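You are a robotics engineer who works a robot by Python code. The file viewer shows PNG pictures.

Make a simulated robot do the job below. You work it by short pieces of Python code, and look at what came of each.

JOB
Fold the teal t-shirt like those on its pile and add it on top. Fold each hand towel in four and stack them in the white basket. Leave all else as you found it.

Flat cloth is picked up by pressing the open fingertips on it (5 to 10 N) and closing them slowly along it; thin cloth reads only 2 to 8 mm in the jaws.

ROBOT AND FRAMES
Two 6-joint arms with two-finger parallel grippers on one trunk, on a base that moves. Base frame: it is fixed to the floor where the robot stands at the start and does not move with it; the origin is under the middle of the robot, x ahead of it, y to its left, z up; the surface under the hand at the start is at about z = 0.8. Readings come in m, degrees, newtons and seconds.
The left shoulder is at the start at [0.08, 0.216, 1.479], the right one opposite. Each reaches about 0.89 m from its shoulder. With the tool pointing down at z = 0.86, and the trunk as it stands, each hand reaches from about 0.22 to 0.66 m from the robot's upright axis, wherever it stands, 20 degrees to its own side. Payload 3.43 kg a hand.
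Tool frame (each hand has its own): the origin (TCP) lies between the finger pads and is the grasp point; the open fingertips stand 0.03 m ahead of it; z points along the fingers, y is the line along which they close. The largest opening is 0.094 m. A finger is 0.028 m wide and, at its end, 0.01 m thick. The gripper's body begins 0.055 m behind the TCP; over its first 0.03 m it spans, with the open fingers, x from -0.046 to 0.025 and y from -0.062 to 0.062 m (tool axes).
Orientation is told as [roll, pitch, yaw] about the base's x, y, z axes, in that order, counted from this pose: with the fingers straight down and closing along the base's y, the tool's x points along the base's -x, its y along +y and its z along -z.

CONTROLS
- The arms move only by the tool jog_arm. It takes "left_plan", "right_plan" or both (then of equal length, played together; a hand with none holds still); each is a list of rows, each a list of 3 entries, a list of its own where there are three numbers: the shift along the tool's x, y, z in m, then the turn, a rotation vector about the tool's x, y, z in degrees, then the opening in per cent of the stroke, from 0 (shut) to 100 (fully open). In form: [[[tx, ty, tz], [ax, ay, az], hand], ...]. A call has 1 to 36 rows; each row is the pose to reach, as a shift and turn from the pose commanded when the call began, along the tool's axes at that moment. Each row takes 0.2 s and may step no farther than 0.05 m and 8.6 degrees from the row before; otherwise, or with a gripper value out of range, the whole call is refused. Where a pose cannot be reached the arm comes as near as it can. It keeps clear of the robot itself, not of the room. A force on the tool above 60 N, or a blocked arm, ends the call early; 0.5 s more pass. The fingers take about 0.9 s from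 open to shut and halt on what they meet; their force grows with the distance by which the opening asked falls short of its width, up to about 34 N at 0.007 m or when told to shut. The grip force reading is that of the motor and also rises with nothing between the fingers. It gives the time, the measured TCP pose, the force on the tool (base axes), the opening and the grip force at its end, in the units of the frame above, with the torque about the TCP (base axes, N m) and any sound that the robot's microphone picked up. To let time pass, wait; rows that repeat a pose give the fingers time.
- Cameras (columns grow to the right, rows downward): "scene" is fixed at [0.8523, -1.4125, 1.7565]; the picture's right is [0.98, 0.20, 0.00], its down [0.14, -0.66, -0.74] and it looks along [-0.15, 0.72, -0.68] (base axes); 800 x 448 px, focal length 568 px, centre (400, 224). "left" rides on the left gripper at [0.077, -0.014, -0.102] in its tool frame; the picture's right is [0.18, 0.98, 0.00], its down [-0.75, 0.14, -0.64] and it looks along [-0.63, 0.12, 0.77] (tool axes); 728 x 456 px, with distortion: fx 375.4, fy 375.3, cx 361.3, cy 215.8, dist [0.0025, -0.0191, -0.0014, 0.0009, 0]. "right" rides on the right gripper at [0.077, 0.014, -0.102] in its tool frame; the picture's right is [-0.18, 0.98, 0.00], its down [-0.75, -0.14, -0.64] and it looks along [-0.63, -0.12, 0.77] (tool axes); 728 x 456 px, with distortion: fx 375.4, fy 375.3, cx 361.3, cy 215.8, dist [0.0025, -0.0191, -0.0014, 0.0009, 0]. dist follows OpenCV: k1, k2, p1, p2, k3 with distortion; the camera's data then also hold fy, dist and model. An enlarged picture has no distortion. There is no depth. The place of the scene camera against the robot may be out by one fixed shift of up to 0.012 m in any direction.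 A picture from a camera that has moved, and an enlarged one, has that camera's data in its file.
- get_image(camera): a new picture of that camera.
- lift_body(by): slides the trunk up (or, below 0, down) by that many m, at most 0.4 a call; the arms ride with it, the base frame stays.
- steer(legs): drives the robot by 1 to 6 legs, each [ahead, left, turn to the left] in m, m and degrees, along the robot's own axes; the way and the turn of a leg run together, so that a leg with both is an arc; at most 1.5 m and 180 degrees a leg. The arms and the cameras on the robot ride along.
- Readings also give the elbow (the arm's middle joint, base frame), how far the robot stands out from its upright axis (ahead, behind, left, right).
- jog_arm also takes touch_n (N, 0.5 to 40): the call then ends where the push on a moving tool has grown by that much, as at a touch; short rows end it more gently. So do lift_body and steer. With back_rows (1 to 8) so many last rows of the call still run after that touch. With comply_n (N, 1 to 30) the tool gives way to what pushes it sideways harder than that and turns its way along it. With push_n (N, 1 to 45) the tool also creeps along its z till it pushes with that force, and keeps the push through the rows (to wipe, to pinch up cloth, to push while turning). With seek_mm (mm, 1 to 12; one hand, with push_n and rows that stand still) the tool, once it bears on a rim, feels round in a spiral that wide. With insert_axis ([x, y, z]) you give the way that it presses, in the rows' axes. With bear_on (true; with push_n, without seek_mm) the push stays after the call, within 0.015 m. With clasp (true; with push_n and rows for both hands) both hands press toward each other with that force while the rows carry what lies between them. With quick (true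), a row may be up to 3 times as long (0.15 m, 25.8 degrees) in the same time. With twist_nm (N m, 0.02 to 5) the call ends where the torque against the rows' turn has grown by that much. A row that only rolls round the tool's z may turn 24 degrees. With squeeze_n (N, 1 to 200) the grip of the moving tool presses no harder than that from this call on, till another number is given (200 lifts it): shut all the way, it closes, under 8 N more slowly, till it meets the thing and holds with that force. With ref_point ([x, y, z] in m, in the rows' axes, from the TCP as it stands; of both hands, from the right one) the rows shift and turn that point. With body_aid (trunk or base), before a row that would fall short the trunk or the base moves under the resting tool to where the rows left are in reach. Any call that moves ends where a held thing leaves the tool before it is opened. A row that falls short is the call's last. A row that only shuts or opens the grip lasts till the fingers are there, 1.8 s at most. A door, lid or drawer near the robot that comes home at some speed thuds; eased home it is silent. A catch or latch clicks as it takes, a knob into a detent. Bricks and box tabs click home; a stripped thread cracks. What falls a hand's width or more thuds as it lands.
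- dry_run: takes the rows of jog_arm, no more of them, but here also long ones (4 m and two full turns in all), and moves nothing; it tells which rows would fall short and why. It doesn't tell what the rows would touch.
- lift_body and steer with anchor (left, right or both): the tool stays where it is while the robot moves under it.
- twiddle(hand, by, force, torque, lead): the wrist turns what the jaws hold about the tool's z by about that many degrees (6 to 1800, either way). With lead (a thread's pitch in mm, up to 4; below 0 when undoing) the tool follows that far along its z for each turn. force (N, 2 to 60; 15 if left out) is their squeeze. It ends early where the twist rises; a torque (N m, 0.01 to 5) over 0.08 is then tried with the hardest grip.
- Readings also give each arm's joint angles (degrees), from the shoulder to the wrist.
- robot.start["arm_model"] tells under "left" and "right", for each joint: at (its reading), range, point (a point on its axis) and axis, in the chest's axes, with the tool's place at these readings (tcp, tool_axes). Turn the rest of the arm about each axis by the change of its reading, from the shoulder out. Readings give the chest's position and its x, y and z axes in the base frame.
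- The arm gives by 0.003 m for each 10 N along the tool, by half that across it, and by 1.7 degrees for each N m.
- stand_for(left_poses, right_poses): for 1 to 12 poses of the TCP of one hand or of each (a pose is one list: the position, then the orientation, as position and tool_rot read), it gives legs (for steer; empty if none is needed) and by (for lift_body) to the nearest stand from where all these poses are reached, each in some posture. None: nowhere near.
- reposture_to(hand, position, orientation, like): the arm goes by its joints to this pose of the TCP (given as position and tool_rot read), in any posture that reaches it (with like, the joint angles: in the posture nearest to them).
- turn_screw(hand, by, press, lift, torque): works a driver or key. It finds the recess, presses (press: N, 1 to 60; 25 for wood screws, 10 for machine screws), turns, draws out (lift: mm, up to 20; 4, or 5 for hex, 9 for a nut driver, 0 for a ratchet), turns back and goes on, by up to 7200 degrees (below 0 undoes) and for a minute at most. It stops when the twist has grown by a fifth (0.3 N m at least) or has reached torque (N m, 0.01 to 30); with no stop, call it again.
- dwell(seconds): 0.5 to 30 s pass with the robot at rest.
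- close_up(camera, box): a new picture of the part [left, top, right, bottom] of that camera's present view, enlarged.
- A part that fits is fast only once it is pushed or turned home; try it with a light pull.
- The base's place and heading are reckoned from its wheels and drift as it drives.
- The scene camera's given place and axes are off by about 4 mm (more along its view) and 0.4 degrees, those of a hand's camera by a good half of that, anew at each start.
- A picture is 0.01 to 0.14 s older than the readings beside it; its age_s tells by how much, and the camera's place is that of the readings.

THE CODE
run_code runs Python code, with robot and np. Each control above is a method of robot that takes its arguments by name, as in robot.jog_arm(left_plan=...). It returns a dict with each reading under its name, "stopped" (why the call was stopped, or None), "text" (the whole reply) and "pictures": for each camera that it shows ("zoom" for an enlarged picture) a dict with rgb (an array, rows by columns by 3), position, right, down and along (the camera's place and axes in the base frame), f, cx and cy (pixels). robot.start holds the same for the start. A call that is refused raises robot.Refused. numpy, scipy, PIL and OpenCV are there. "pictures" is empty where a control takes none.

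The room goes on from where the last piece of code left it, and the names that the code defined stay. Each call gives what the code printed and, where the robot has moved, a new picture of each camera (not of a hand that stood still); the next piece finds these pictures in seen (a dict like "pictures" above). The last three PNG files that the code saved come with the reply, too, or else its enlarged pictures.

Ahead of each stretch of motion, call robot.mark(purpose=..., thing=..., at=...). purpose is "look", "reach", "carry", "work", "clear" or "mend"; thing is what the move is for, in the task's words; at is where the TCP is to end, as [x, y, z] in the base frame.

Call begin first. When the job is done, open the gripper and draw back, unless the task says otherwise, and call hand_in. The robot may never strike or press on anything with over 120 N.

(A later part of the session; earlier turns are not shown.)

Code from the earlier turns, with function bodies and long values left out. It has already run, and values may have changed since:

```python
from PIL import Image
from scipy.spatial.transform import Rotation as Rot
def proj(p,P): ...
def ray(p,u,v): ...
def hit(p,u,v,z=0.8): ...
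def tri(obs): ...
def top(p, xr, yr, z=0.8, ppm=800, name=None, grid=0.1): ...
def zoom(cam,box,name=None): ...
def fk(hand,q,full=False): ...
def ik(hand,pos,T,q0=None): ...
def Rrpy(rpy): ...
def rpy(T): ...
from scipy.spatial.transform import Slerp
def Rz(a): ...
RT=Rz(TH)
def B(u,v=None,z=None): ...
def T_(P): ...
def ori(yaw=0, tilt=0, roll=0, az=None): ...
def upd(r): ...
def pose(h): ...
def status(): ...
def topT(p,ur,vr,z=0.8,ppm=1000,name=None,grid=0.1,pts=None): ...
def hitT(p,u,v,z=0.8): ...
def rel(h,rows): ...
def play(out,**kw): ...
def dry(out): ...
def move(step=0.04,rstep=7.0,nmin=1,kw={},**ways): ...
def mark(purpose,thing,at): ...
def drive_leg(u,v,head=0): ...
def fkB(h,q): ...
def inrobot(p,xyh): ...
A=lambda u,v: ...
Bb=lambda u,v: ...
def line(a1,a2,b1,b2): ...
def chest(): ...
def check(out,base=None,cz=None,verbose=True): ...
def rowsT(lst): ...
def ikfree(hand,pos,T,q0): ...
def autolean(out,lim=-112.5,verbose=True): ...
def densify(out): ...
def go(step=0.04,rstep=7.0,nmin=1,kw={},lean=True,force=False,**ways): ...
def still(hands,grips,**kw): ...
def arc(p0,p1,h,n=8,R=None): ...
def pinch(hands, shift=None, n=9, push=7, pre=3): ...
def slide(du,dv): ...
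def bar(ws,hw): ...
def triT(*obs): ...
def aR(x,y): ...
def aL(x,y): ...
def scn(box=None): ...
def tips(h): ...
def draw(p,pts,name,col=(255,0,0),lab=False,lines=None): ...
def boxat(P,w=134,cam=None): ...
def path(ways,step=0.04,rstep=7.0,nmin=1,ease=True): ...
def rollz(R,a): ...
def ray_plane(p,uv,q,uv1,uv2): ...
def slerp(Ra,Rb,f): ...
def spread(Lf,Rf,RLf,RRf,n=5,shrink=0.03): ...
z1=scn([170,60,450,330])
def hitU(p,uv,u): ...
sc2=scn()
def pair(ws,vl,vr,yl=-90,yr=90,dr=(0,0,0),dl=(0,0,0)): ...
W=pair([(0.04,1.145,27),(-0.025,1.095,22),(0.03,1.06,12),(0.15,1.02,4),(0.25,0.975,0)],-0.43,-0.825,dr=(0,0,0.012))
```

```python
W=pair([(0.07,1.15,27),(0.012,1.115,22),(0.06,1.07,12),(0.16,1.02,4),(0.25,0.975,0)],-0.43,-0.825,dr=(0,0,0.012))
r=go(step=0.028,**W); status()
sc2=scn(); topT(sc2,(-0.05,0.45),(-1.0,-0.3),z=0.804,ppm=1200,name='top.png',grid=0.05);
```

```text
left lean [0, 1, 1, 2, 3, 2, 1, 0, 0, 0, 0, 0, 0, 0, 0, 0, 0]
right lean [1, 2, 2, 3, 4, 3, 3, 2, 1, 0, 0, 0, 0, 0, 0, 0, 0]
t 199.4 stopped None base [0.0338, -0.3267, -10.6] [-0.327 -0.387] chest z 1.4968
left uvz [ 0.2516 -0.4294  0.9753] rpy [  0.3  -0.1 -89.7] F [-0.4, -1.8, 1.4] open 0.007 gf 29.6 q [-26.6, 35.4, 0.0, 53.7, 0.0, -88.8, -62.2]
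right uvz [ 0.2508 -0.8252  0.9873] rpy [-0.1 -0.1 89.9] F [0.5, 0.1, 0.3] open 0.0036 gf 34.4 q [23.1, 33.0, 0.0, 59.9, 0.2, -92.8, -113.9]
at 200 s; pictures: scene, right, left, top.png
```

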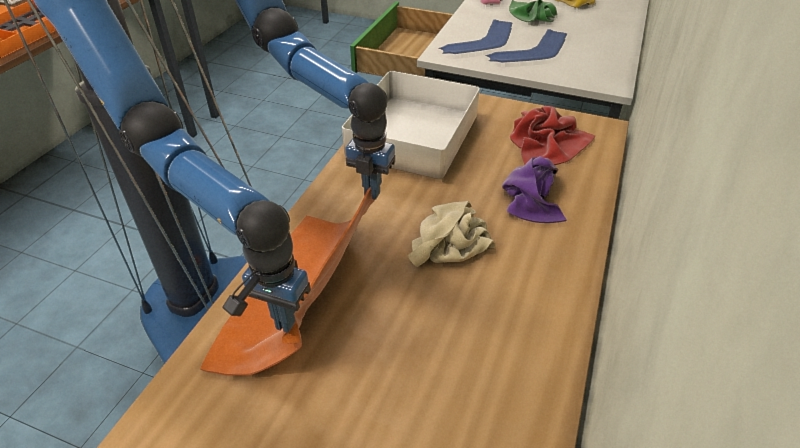

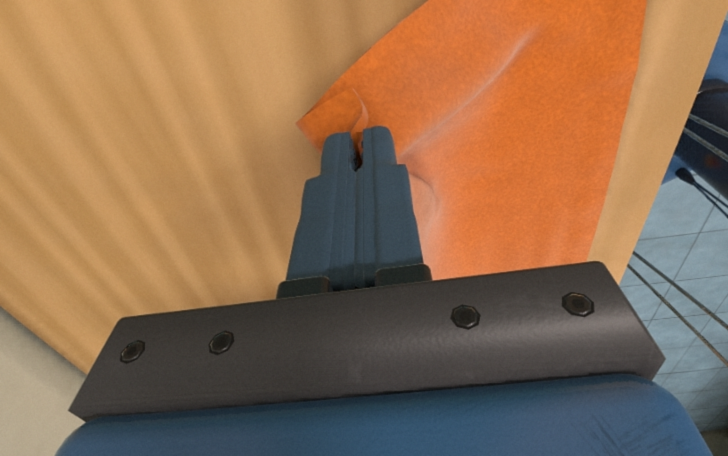

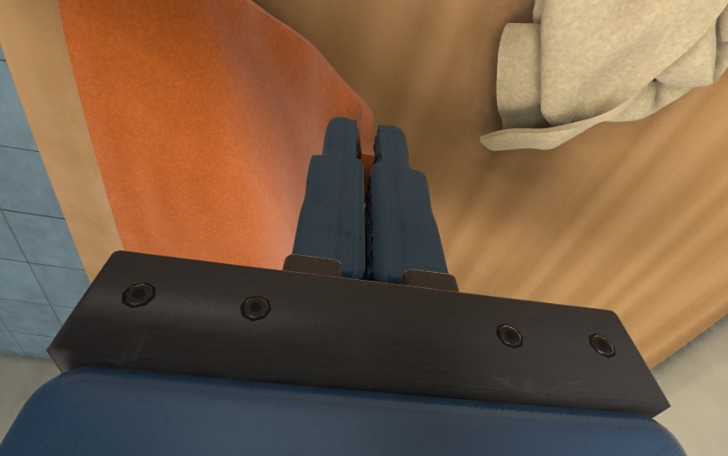

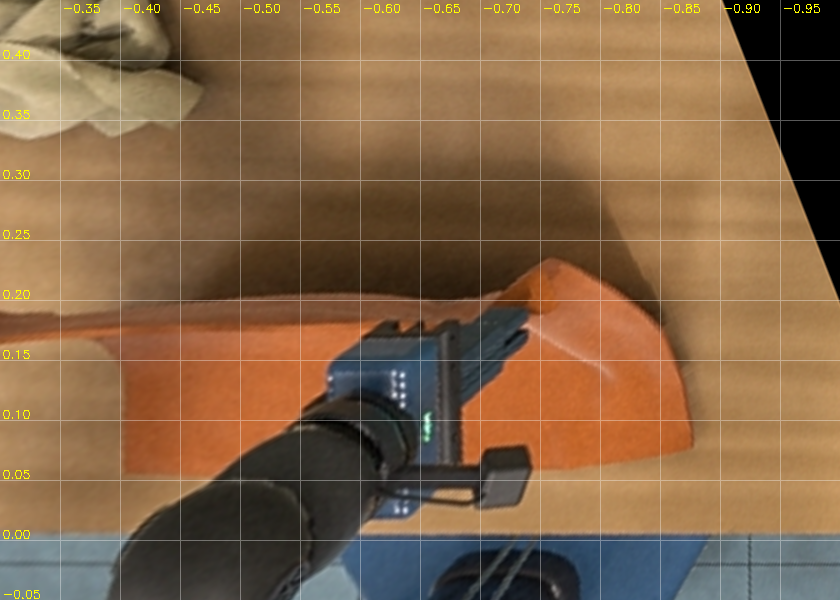

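```python
print([hitT(seen['left'],*uv,0.804).round(3).tolist() for uv in [(62,0),(120,250)]],[hitT(seen['right'],*uv,0.804).round(3).tolist() for uv in [(648,0),(588,260)]])
def tipway(pts,yaw,az=0):
    W=[]
    for p,t in pts:
        R=ori(yaw,t,az=az); W.append((np.array(p)-0.03*(R[:,2]@RT),R))
    return W
mark('work','orange hand towel',(0.07,-0.422,0.847))
WL=tipway([((0.19,-0.426,0.937),10),((0.13,-0.423,0.897),22),((0.096,-0.422,0.852),31),((0.085,-0.422,0.822),35)],-90)
WR=tipway([((0.19,-0.824,0.95),10),((0.125,-0.822,0.905),22),((0.088,-0.820,0.856),31),((0.076,-0.820,0.822),35)],90)
r=go(left=WL,right=WR,step=0.025); status()
```

```text
[[0.057, -0.434, 0.804], [0.045, -0.669, 0.804]] [[0.057, -0.817, 0.804], [0.048, -0.558, 0.804]]
t 202.8 stopped None base [0.0338, -0.3267, -10.6] [-0.327 -0.387] chest z 1.4968
left uvz [ 0.0657 -0.4215  0.8476] rpy [ 34.7   0.  -90.4] F [-0.5, -1.3, 2.7] open 0.007 gf 28.4 q [-51.4, -3.1, 0.0, 78.3, -32.5, -56.8, -24.3]
right uvz [ 0.0577 -0.8194  0.8465] rpy [-35.    0.   89.7] F [1.4, 0.2, 1.6] open 0.0036 gf 34.6 q [47.7, -7.2, 0.0, 82.2, 31.8, -54.5, -152.5]
at 203 s; pictures: scene, right, left
```

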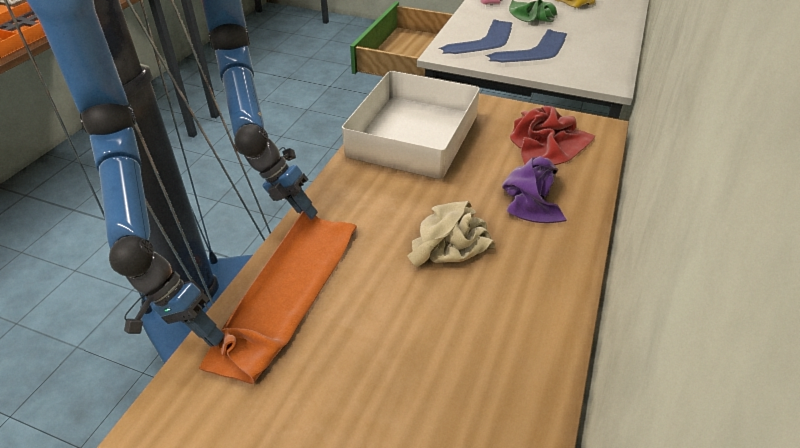

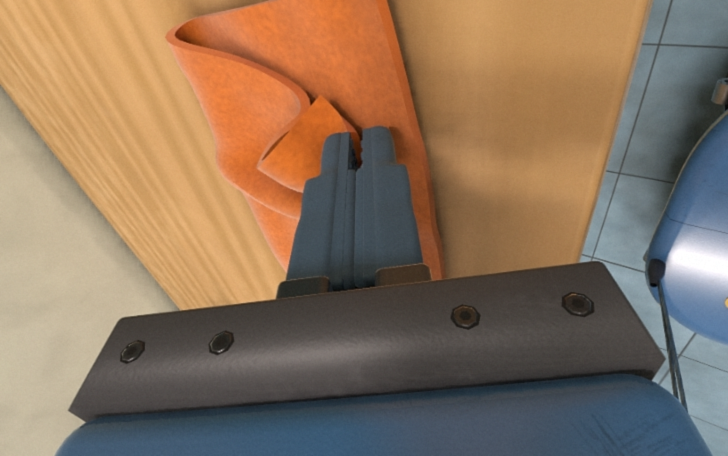

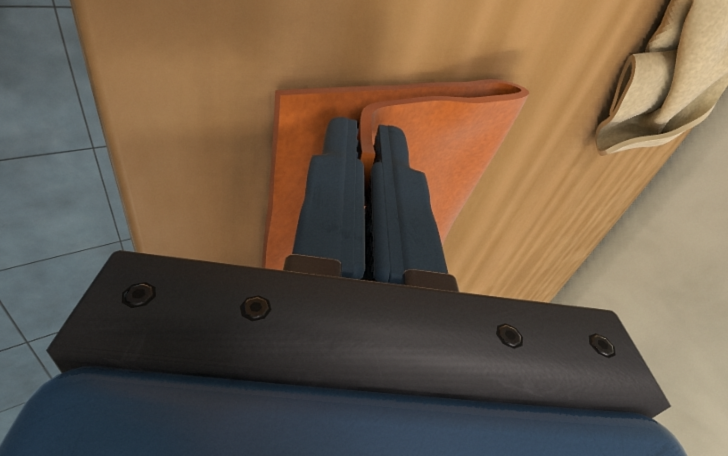

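```python
mark('clear','orange hand towel',(0.02,-0.42,0.93))
r=still(['left','right'],[24])
L0=T_(pose('left')[0]);R0_=T_(pose('right')[0])
r=go(left=[(L0+[-0.035,0,0.012],None,30),(L0+[-0.04,0,0.08],ori(-90,15,az=0),45)],right=[(R0_+[-0.035,0,0.012],None,30),(R0_+[-0.04,0,0.08],ori(90,15,az=0),45)],step=0.025)
status()
sc2=scn(); topT(sc2,(-0.05,0.45),(-1.0,-0.3),z=0.808,ppm=1200,name='top.png',grid=0.05)
z1=scn([170,310,310,395]); Image.fromarray(z1['rgb']).save('z1.png')
```

```text
t 206.0 stopped None base [0.0338, -0.3266, -10.6] [-0.327 -0.387] chest z 1.4968
left uvz [ 0.026  -0.4221  0.9276] rpy [ 15.2  -0.1 -89.7] F [-1.3, -1.2, 1.0] open 0.0408 gf 0.1 q [-48.4, -4.1, 0.0, 99.5, -11.5, -85.4, -40.5]
right uvz [ 0.0179 -0.8196  0.9272] rpy [-14.8   0.   90. ] F [-1.2, -2.4, -0.1] open 0.0427 gf 0.0 q [44.2, -7.9, 0.0, 103.3, 10.5, -84.9, -135.1]
at 206 s; pictures: scene, right, left, top.png, z1.png
```

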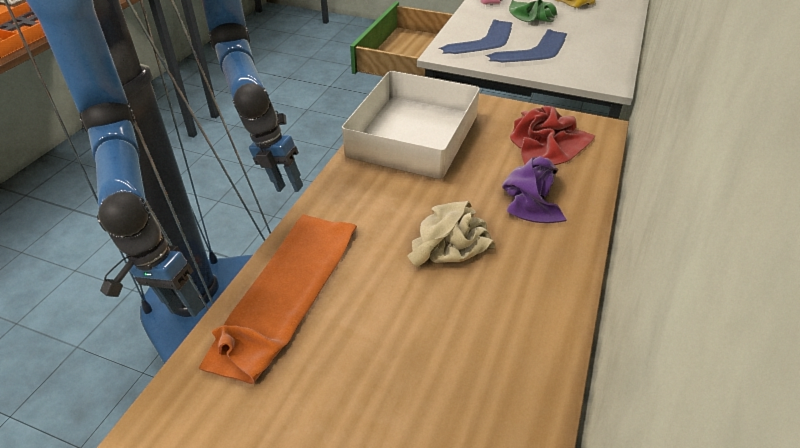

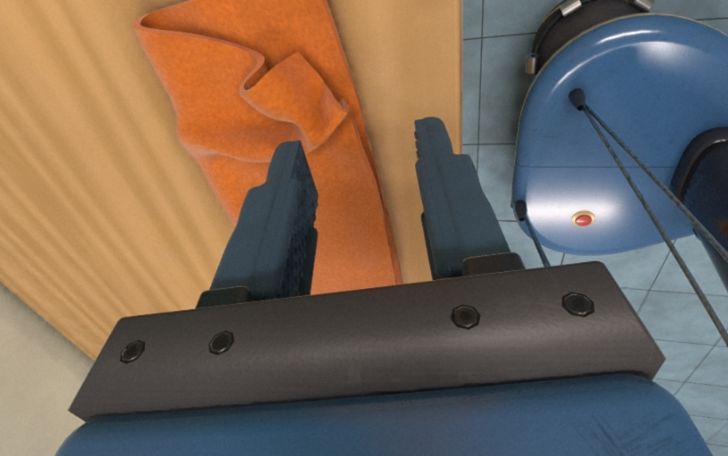

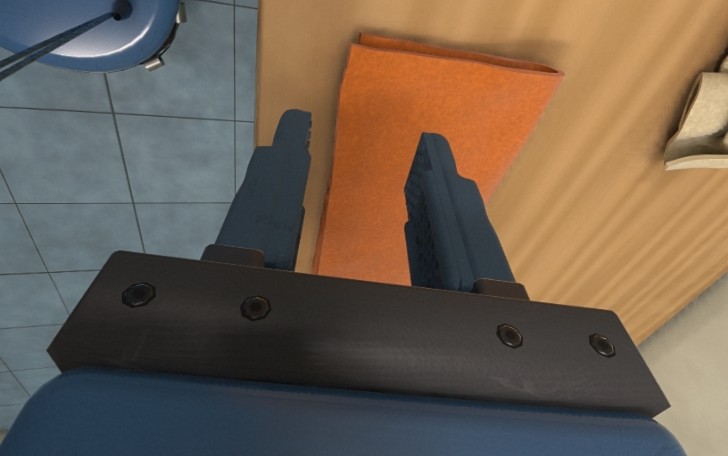

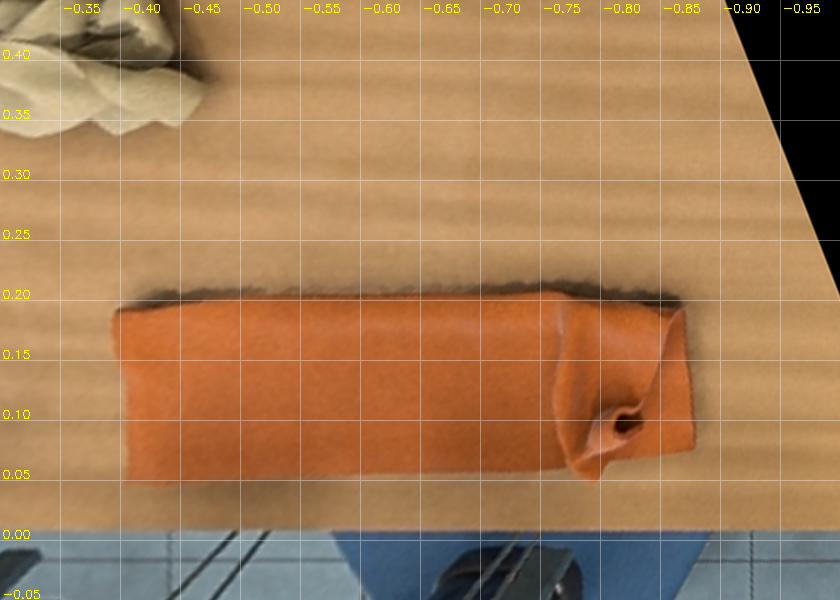

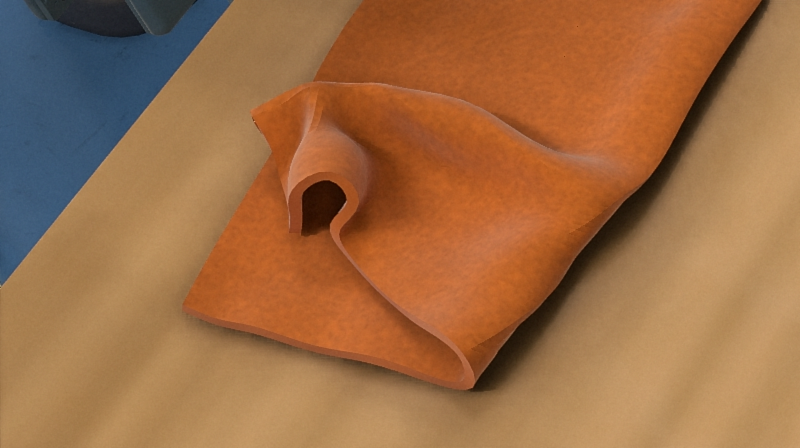

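```python
zr=zoom('right',[120,0,400,175],'z2.png')
```

```text
at 206 s; pictures: z2.png
```

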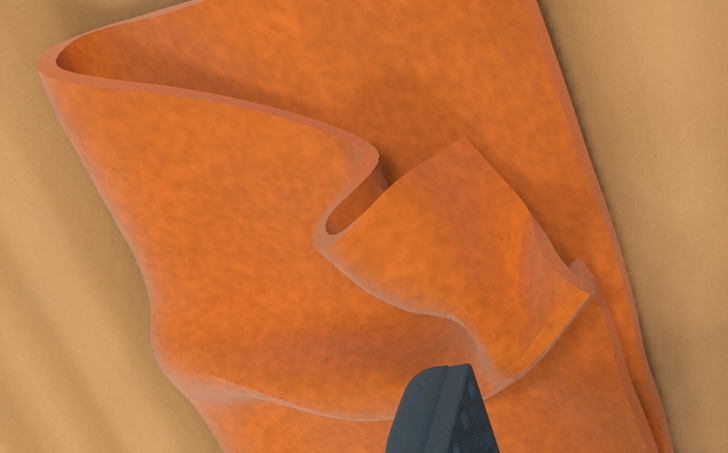

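```python
for nm,a,b in [('corner',(290,232),(464,138)),('loop far top',(350,185),(316,238)),('loop neck',(335,232),(377,155)),('pleat tip',(253,120),(590,294)),('cone',(318,95),(490,385)),('nose',(474,380),(40,68))]:
    print(nm,triT((z1,*a),(zr,*b)))
print('bottom corner',hitT(z1,184,308,0.804).round(3))
```

```text
corner ([0.091, -0.8336, 0.8011], [0.0003, 0.0003])
loop far top ([0.119, -0.8245, 0.833], [0.0005, 0.0005])
loop neck ([0.1114, -0.8329, 0.8088], [0.0016, 0.0016])
pleat tip ([0.0596, -0.8032, 0.8207], [0.0018, 0.0018])
cone ([0.0843, -0.7902, 0.8351], [0.0037, 0.0037])
nose ([0.1941, -0.8655, 0.8093], [0.0012, 0.0012])
bottom corner [ 0.076 -0.877  0.804]
at 206 s; pictures: none, as the robot has not moved
```

```python
mark('mend','orange hand towel',(0.13,-0.864,0.85))
r=go(right=[((0.095,-0.822,0.895),ori(105),55),((0.102,-0.823,0.843),ori(108),55)],step=0.03)
r=still(['right'],[0]); status()
r=go(right=[((0.115,-0.835,0.885),ori(100)),((0.135,-0.862,0.885),ori(92)),((0.128,-0.865,0.85),ori(90))],step=0.022)
status()
z1=scn([170,310,310,395]); Image.fromarray(z1['rgb']).save('z1.png')
```

```text
t 213.3 stopped None base [0.0338, -0.3267, -10.6] [-0.327 -0.387] chest z 1.4968
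left uvz [ 0.0259 -0.4214  0.9272] rpy [ 15.2  -0.1 -89.7] F [-2.0, -1.9, 1.1] open 0.0408 gf 0.0 q [-48.3, -4.2, 0.0, 99.5, -11.5, -85.3, -40.5]
right uvz [ 0.1029 -0.8233  0.8431] rpy [ -0.2   0.  108.2] F [-1.9, -0.9, 0.2] open 0.0072 gf 12.0 q [31.1, 12.2, 0.0, 65.8, 0.1, -77.8, -140.3]
t 215.2 stopped None base [0.0338, -0.3267, -10.6] [-0.327 -0.387] chest z 1.4968
left uvz [ 0.026  -0.4216  0.9272] rpy [ 15.2  -0.1 -89.7] F [-1.3, -2.2, 2.3] open 0.0408 gf 0.1 q [-48.3, -4.2, 0.0, 99.5, -11.5, -85.3, -40.5]
right uvz [ 0.1283 -0.8648  0.8496] rpy [-0.1  0.3 90.1] F [-1.2, 0.3, 1.5] open 0.0072 gf 11.0 q [33.7, 20.5, 0.0, 55.0, -0.2, -75.3, -124.6]
at 215 s; pictures: scene, right, z1.png
```

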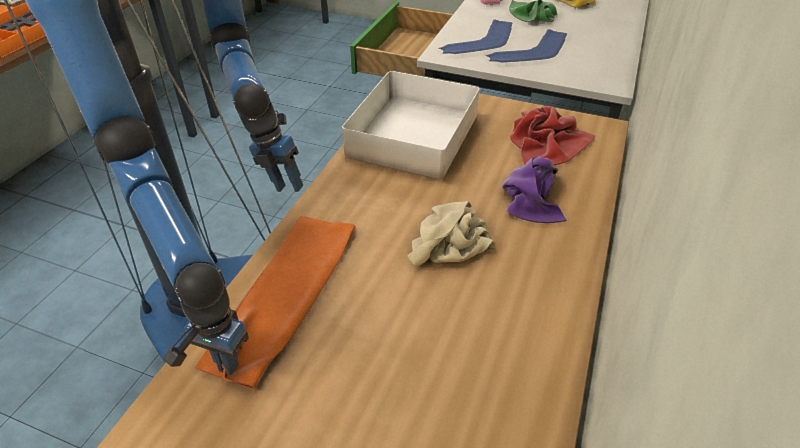

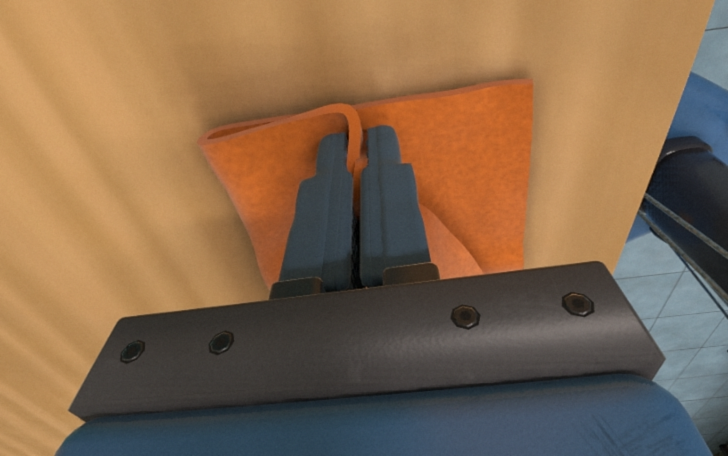

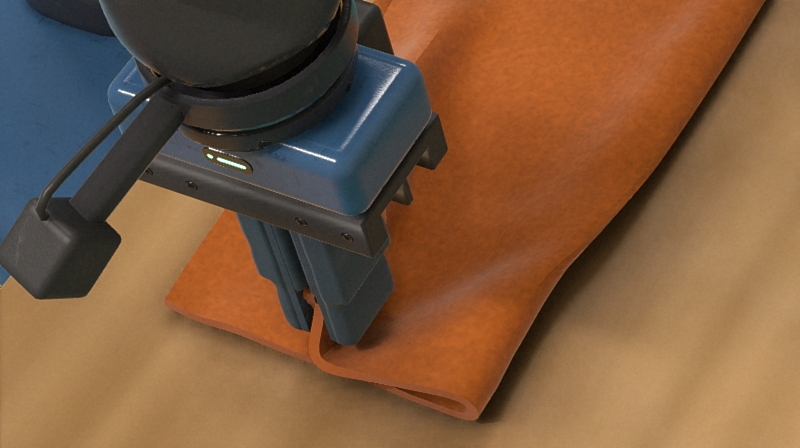

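```python
mark('clear','orange hand towel',(0.06,-0.85,0.93))
r=go(right=[((0.118,-0.865,0.851),None,40),((0.095,-0.865,0.853),None,70),((0.065,-0.862,0.868),None,70),((0.05,-0.85,0.93),None,60)],step=0.015)
status()
sc2=scn(); topT(sc2,(-0.05,0.45),(-1.0,-0.3),z=0.808,ppm=1200,name='top.png',grid=0.05);
```

```text
t 217.8 stopped None base [0.0338, -0.3266, -10.6] [-0.327 -0.387] chest z 1.4968
left uvz [ 0.026  -0.4215  0.9272] rpy [ 15.2  -0.1 -89.7] F [-1.3, -2.2, 2.3] open 0.0408 gf 0.0 q [-48.3, -4.2, 0.0, 99.5, -11.5, -85.3, -40.5]
right uvz [ 0.0495 -0.8504  0.9301] rpy [-0.3  0.2 90.3] F [1.5, -2.2, 1.0] open 0.0562 gf 0.0 q [38.6, 4.9, 0.0, 91.1, 0.0, -95.6, -129.8]
at 218 s; pictures: scene, right, top.png
```

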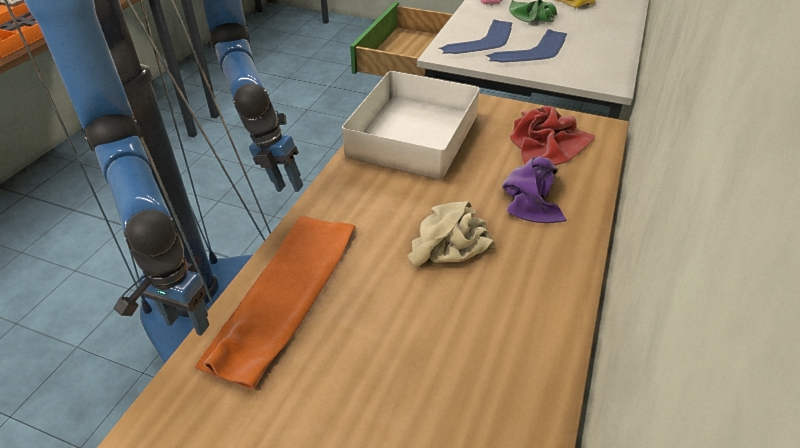

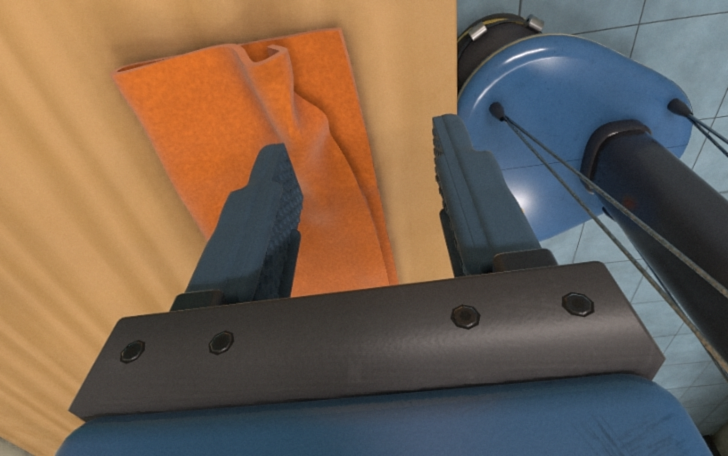

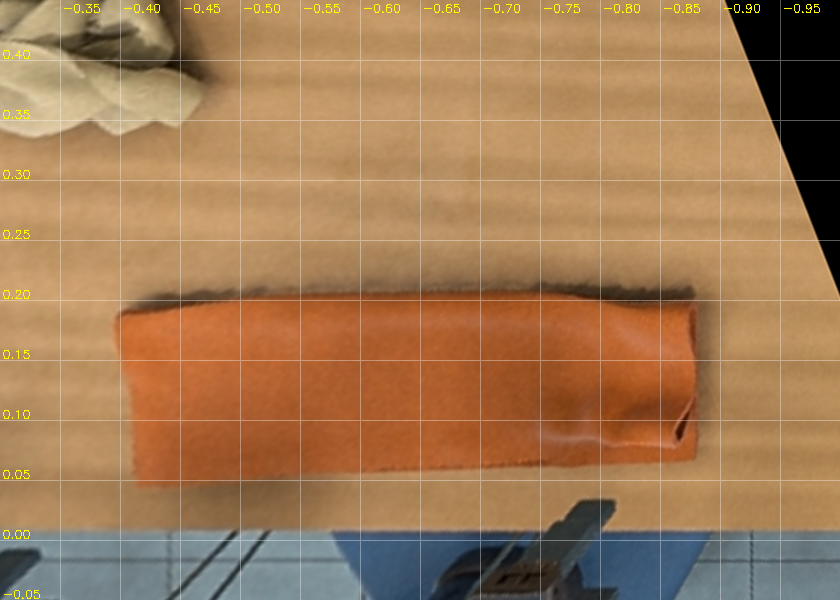

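```python
mark('reach','orange hand towel',(0.131,-0.642,0.84))
r=go(left=[((0.06,-0.17,1.04),ori(-90,5,az=0),70)],right=[((0.10,-0.70,0.92),ori(25),70),((0.131,-0.642,0.875),ori(1.5),72),((0.131,-0.642,0.843),None)],rstep=8)
status()
Pa=robot.get_image(camera='right')['pictures']['right']; Image.fromarray(Pa['rgb']).save('a.png')
mark('work','orange hand towel',(0.131,-0.642,0.838))
r=pinch(['right'],None,pre=6,n=4,push=9); status()
z=scn(boxat(B(0.13,-0.64,0.82),200)); Image.fromarray(z['rgb']).save('z1.png')
```

```text
t 221.3 stopped None base [0.0338, -0.3266, -10.6] [-0.327 -0.387] chest z 1.4968
left uvz [ 0.06   -0.1702  1.0408] rpy [  4.8   0.  -90.3] F [-0.8, -1.6, 1.1] open 0.0648 gf 0.1 q [1.1, -7.9, 0.0, 125.2, 0.0, -112.4, -90.5]
right uvz [ 0.1317 -0.6415  0.8429] rpy [0.  0.4 1.1] F [-1.1, -1.8, 1.7] open 0.066 gf 0.1 q [4.9, 6.8, 0.0, 72.9, 0.0, -80.1, -6.9]
t 225.3 stopped None base [0.0338, -0.3267, -10.6] [-0.327 -0.387] chest z 1.4968
left uvz [ 0.0593 -0.1706  1.041 ] rpy [  4.9   0.1 -90.2] F [0.5, -1.4, 0.9] open 0.0648 gf 0.0 q [1.0, -7.9, 0.0, 125.2, -0.1, -112.3, -90.3]
right uvz [ 0.1327 -0.642   0.8375] rpy [-0.1 -0.2  1.1] F [-2.2, -2.9, 8.7] open 0.0101 gf 34.4 q [4.9, 7.1, 0.0, 71.4, 0.0, -78.4, -7.0]
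at 225 s; pictures: scene, right, left, a.png, z1.png
```

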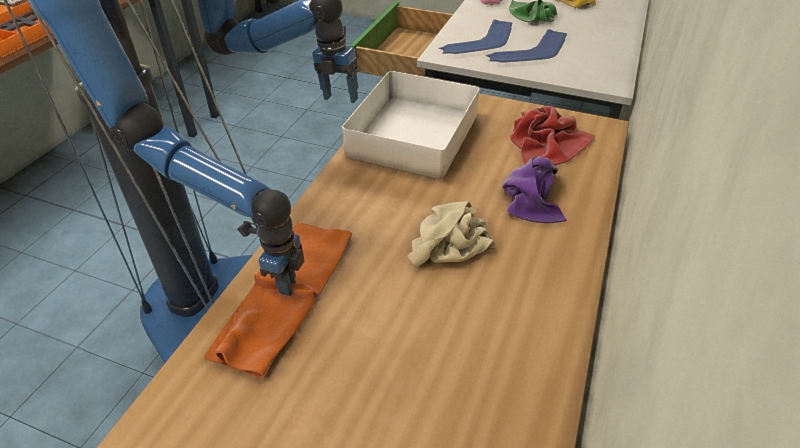

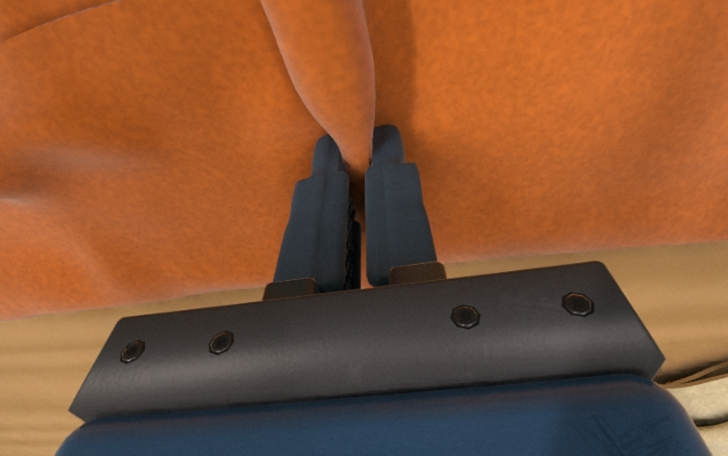

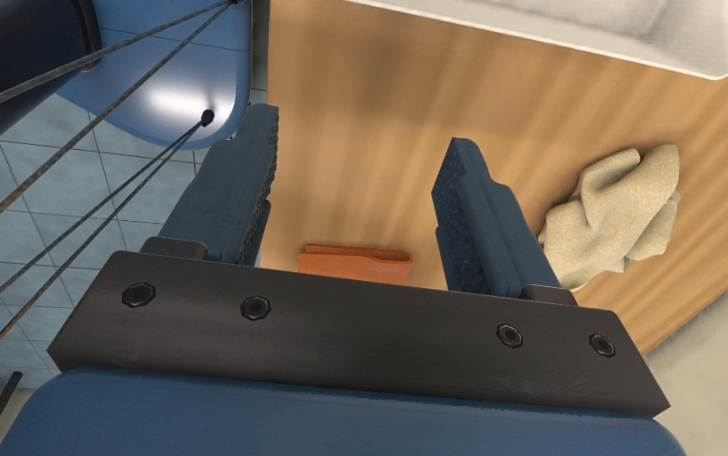

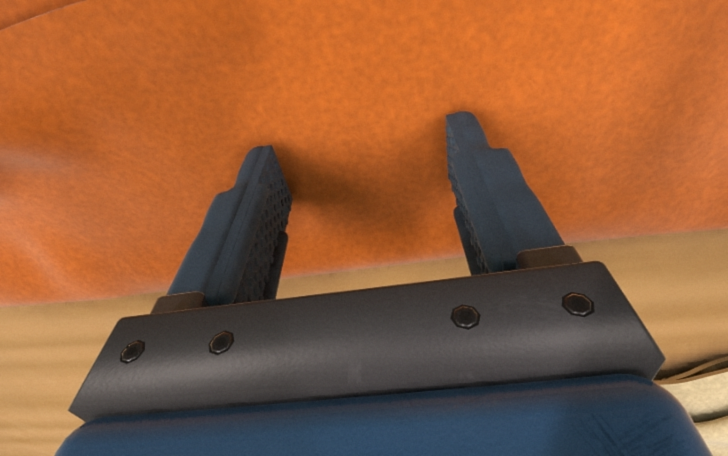

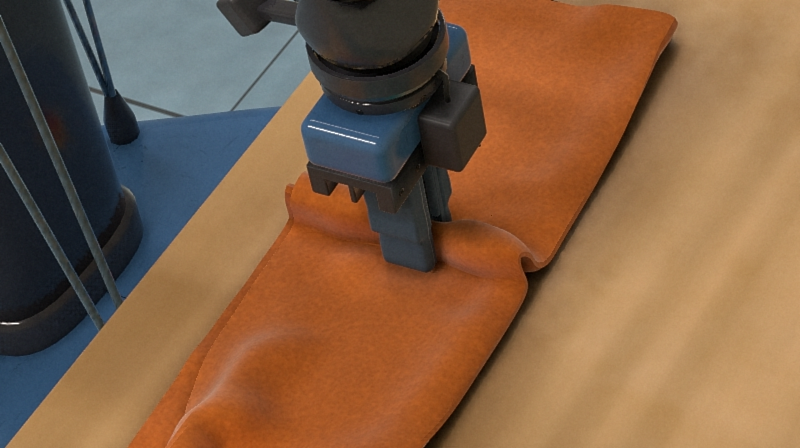

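```python
mark('carry','orange hand towel',(0.178,0.135,0.85))
r=go(right=[((0.135,-0.642,0.93),ori(1)),((0.178,-0.62,1.10),ori(0))],step=0.035); status()
z=scn([200,120,440,380]); Image.fromarray(z['rgb']).save('z1.png')
pl_=robot.get_image(camera='left')['pictures']['left']; Image.fromarray(pl_['rgb']).save('z2.png')
```

```text
right lean [0, 0, 0, 0, 0, 0, 5, 10, 13]
t 227.6 stopped None base [0.0338, -0.3266, -10.6] [-0.327 -0.387] chest z 1.4968
left uvz [ 0.0601 -0.1708  1.0408] rpy [  4.9   0.1 -90.2] F [0.5, -0.9, 0.8] open 0.0648 gf 0.1 q [1.0, -7.9, 0.0, 125.2, -0.1, -112.4, -90.3]
right uvz [ 0.1793 -0.6207  1.0961] rpy [ -0.4 -12.4   0.3] F [0.4, -0.3, 2.1] open 0.0098 gf 34.1 q [1.6, 10.6, 0.0, 113.8, 0.2, -112.0, -2.7]
at 228 s; pictures: scene, right, z1.png, z2.png
```

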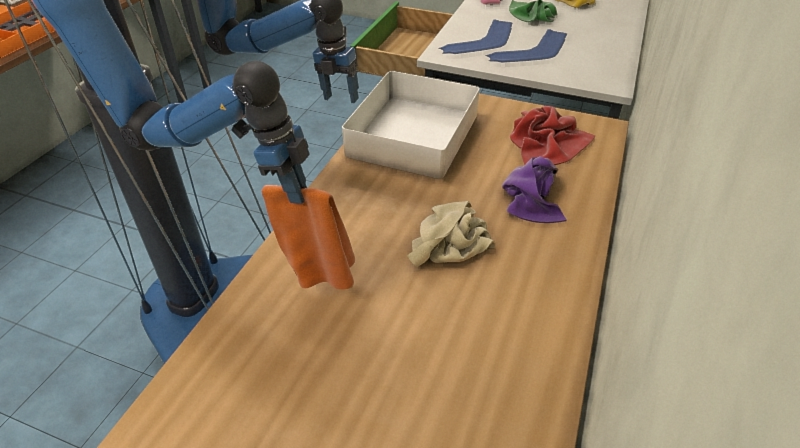

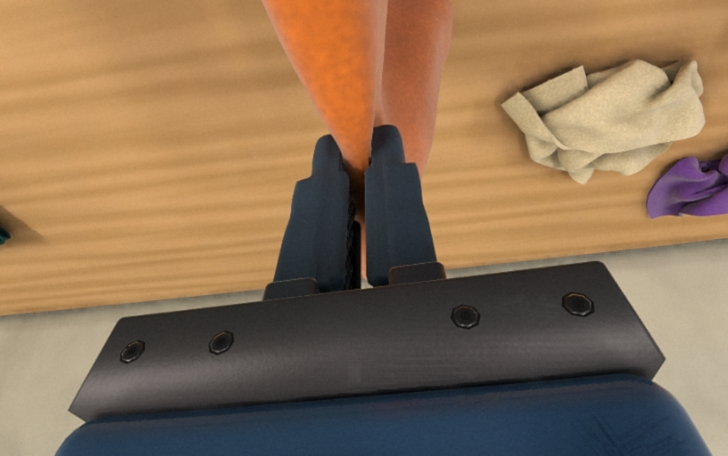

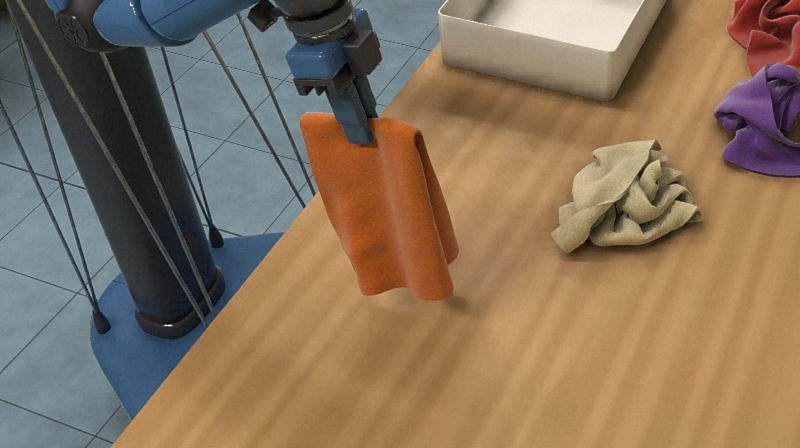

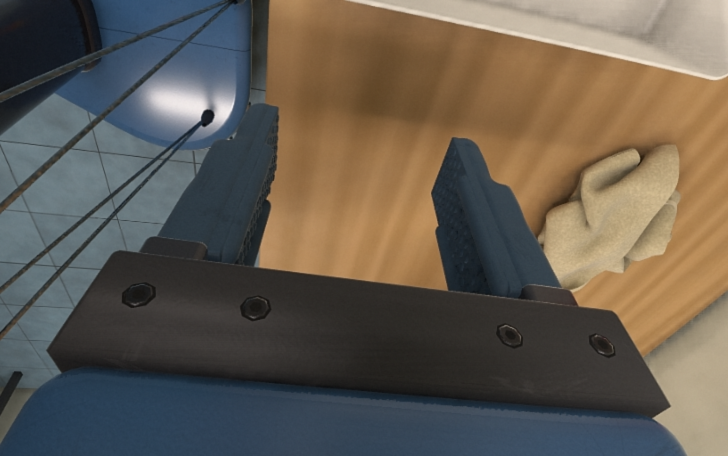

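```python
r=slide(0,0.47); status()
pl_=robot.get_image(camera='right')['pictures']['right']
topT(pl_,(-0.05,0.45),(-0.3,0.35),z=0.897,ppm=1000,name='top.png',grid=0.05)
z=scn([290,20,520,200]); draw(z,np.vstack([tips('right')]),'z1.png');
```

```text
t 234.7 stopped None base [0.1103, 0.1289, -10.8] [-0.328  0.075] chest z 1.4968
left uvz [0.0628 0.2922 1.0406] rpy [  4.9   0.1 -90.4] F [-1.0, -1.5, 2.4] open 0.0648 gf 0.0 q [1.0, -7.9, 0.0, 125.2, -0.1, -112.4, -90.3]
right uvz [ 0.1801 -0.1581  1.0957] rpy [ -0.4 -12.3   0.1] F [-2.0, -2.2, 2.2] open 0.0098 gf 33.8 q [1.6, 10.5, 0.0, 113.8, 0.2, -112.0, -2.6]
at 235 s; pictures: scene, right, left, top.png, z1.png
```

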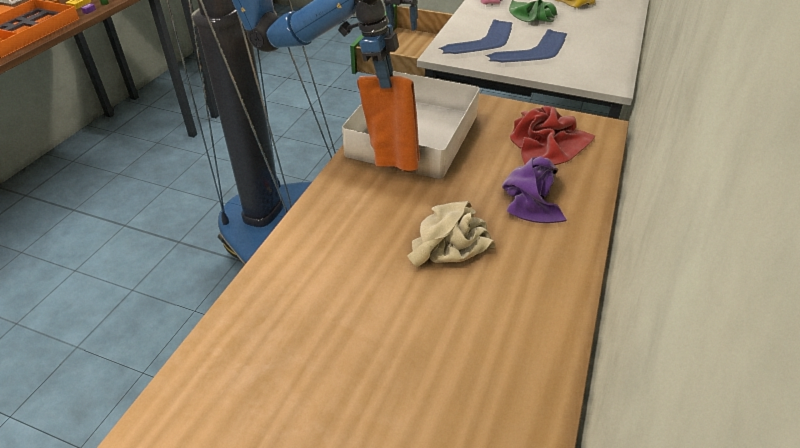

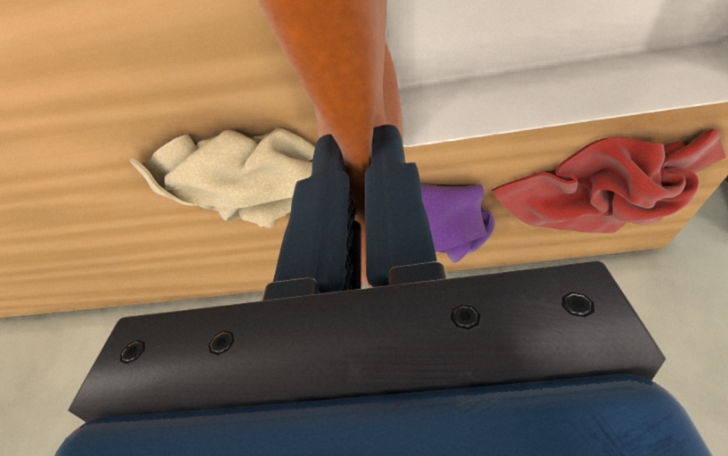

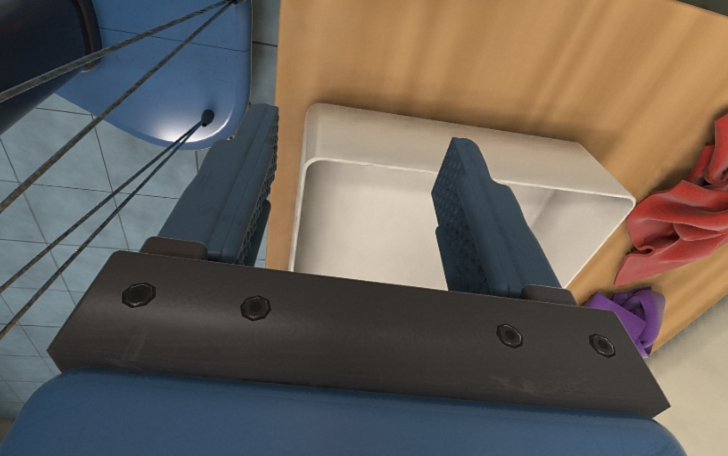

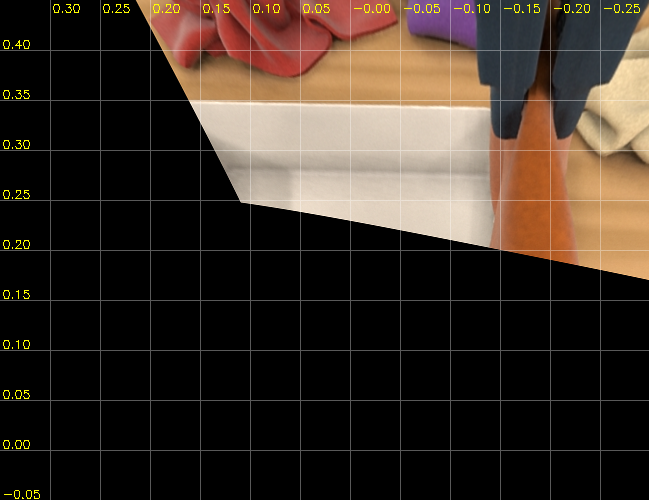

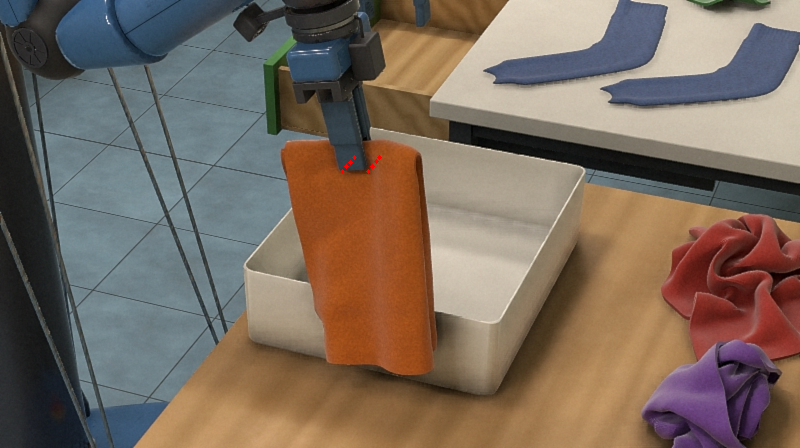

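```python
c=[hitT(seen['left'],*uv,0.897).round(3) for uv in [(303,158),(637,200),(291,265),(566,285)]]; print(c)
uc=(c[2][0]+c[3][0])/2; vw=(c[0][1]+c[1][1])/2; print(uc,vw)
```

```text
[array([0.045, 0.216, 0.897]), array([0.346, 0.208, 0.897]), array([0.043, 0.096, 0.897]), array([0.343, 0.088, 0.897])]
0.193 0.212
at 235 s; pictures: none, as the robot has not moved
```

```python
Rb=ori(-1.3)
r=go(right=[((0.186,-0.04,1.05),Rb),((0.19,0.06,0.975),None),((0.192,0.112,0.905),None),((0.192,0.13,0.858),None)],
     left=[((0.20,0.39,1.10),ori(-20),60)],step=0.025); status()
z=scn([310,40,520,200]); Image.fromarray(z['rgb']).save('z1.png')
```

```text
right lean [0, 1, 2, 2, 2, 2, 0, 0, 0, 0, 0, 0, 0, 0, 0, 0, 0, 0]
left lean [0, 1, 2, 2, 3, 4, 5, 5, 6, 6, 7, 8, 9, 9, 10, 10, 11, 12]
t 239.9 stopped None base [0.1103, 0.1288, -10.8] [-0.328  0.075] chest z 1.4968
left uvz [0.1996 0.3889 1.1005] rpy [  6.3  -9.8 -20.4] F [-0.9, -1.5, 1.3] open 0.0557 gf 0.1 q [13.6, 14.3, 0.0, 109.6, 0.0, -112.3, -32.3]
right uvz [0.193  0.1297 0.8592] rpy [ 0.1 -0.3 -1.4] F [0.1, -0.4, 4.8] open 0.0098 gf 33.6 q [-32.5, 35.0, 0.0, 32.2, -0.1, -66.9, 32.8]
at 240 s; pictures: scene, right, left, z1.png
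```

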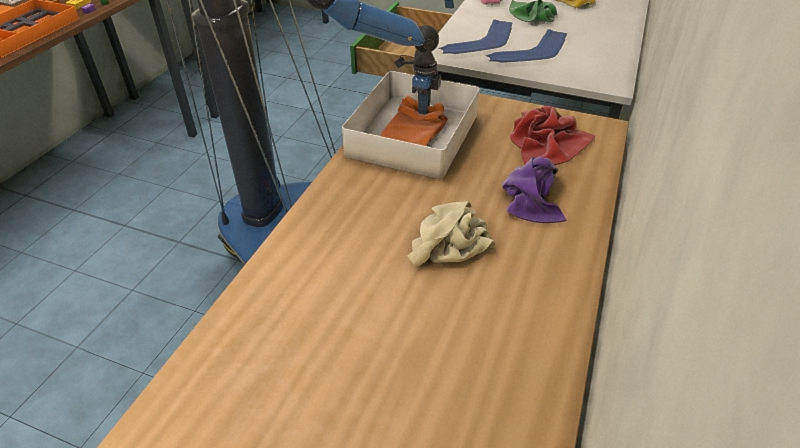

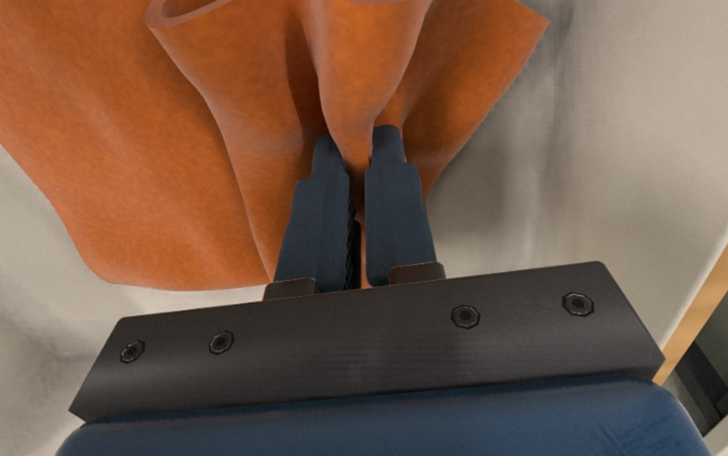

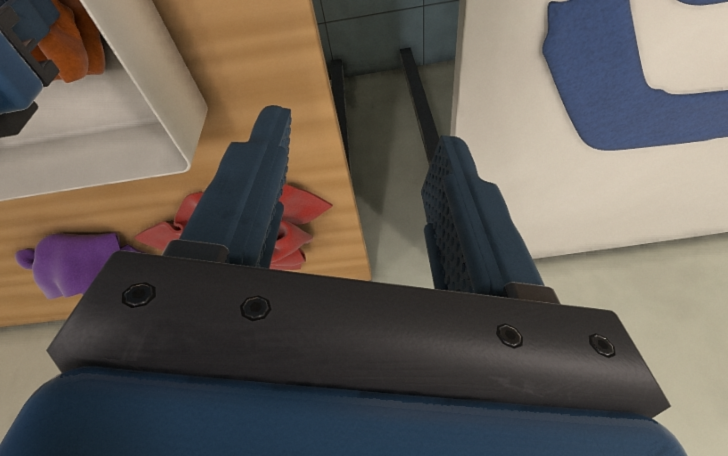

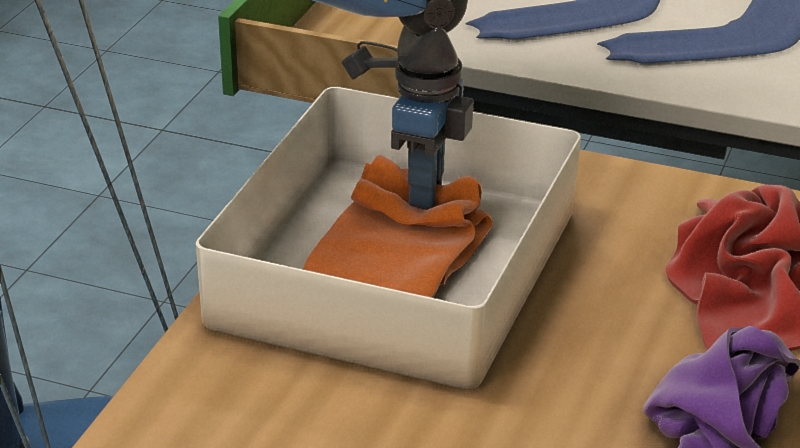

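```python
print([hitT(seen['right'],*uv,0.818).round(3).tolist() for uv in [(100,278),(0,145),(548,20)]])
mark('mend','orange hand towel',(0.19,-0.09,1.06))
r=go(right=[((0.19,0.09,0.96),Rb),((0.188,0.0,1.06),None),((0.187,-0.09,1.068),None)],step=0.03); status()
z=scn([310,20,520,200]); Image.fromarray(z['rgb']).save('z1.png')
```

```text
[[0.25, -0.038, 0.818], [0.163, -0.025, 0.818], [0.162, 0.202, 0.818]]
right lean [0, 0, 0, 0, 0, 0, 0, 0, 3, 4, 5, 6, 6]
t 242.9 stopped None base [0.1103, 0.1288, -10.8] [-0.328  0.075] chest z 1.4968
left uvz [0.2001 0.3888 1.1003] rpy [  6.3  -9.8 -20.4] F [-0.5, -1.1, 1.5] open 0.0557 gf 0.0 q [13.6, 14.3, 0.0, 109.6, 0.0, -112.3, -32.3]
right uvz [ 0.1877 -0.0906  1.0669] rpy [ 0.9 -5.7 -1.4] F [1.0, 0.5, 2.0] open 0.0098 gf 33.5 q [-7.5, 13.7, 0.0, 104.6, 0.1, -112.5, 7.8]
at 243 s; pictures: scene, right, z1.png
```

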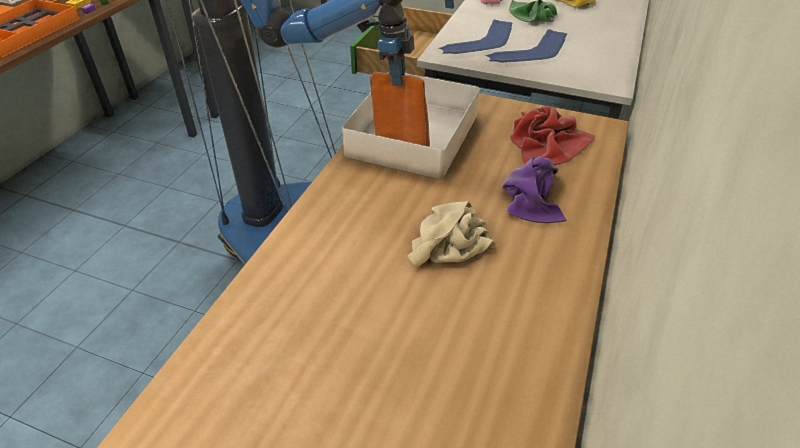

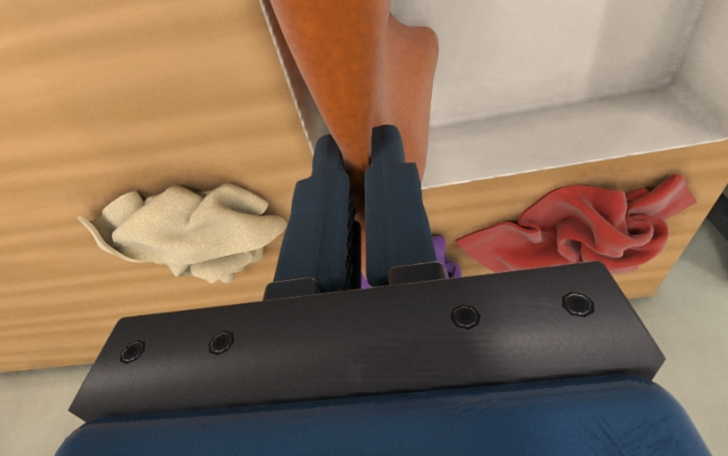

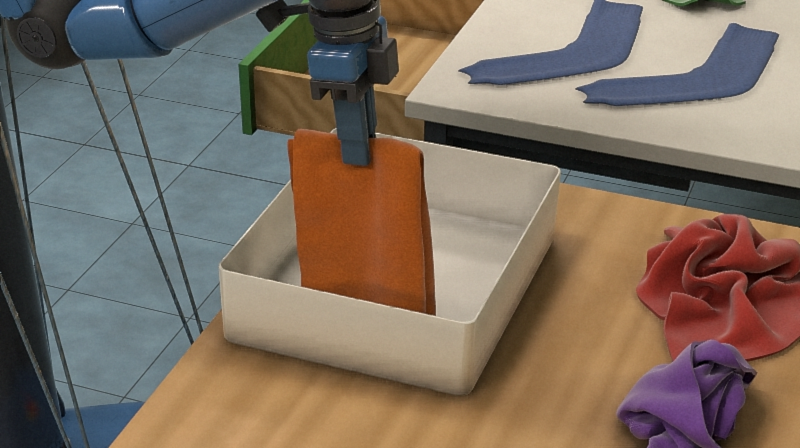

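```python
for zz in (0.81,0.83): print([hitT(seen['right'],*uv,zz).round(3).tolist() for uv in [(437,32),(392,15)]])
```

```text
[[0.24, -0.023, 0.81], [0.218, -0.061, 0.81]]
[[0.232, -0.026, 0.83], [0.211, -0.061, 0.83]]
at 243 s; pictures: none, as the robot has not moved
```

```python
mark('carry','orange hand towel',(0.192,0.148,0.86))
r=go(right=[((0.187,-0.103,1.052),Rb),((0.188,-0.04,1.03),None),((0.19,0.06,0.966),None),((0.192,0.125,0.90),ori(-1.3,5,az=90)),((0.192,0.146,0.86),ori(-1.3,8,az=90))],step=0.025); status()
z=scn([310,20,520,200]); Image.fromarray(z['rgb']).save('z1.png')
```

```text
right lean [2, 2, 0, 0, 0, 0, 0, 0, 0, 0, 0, 0, 0, 0, 0]
t 246.8 stopped None base [0.1103, 0.1288, -10.8] [-0.328  0.075] chest z 1.4968
left uvz [0.2002 0.389  1.1001] rpy [  6.3  -9.8 -20.4] F [-0.5, -1.9, 2.2] open 0.0557 gf 0.0 q [13.6, 14.3, 0.0, 109.6, 0.0, -112.3, -32.3]
right uvz [0.192  0.1462 0.8594] rpy [ 7.5 -0.1 -0.9] F [-0.5, -0.5, 1.5] open 0.0096 gf 33.0 q [-31.6, 32.9, 0.0, 35.8, 7.0, -64.8, 28.6]
at 247 s; pictures: scene, right, z1.png
```

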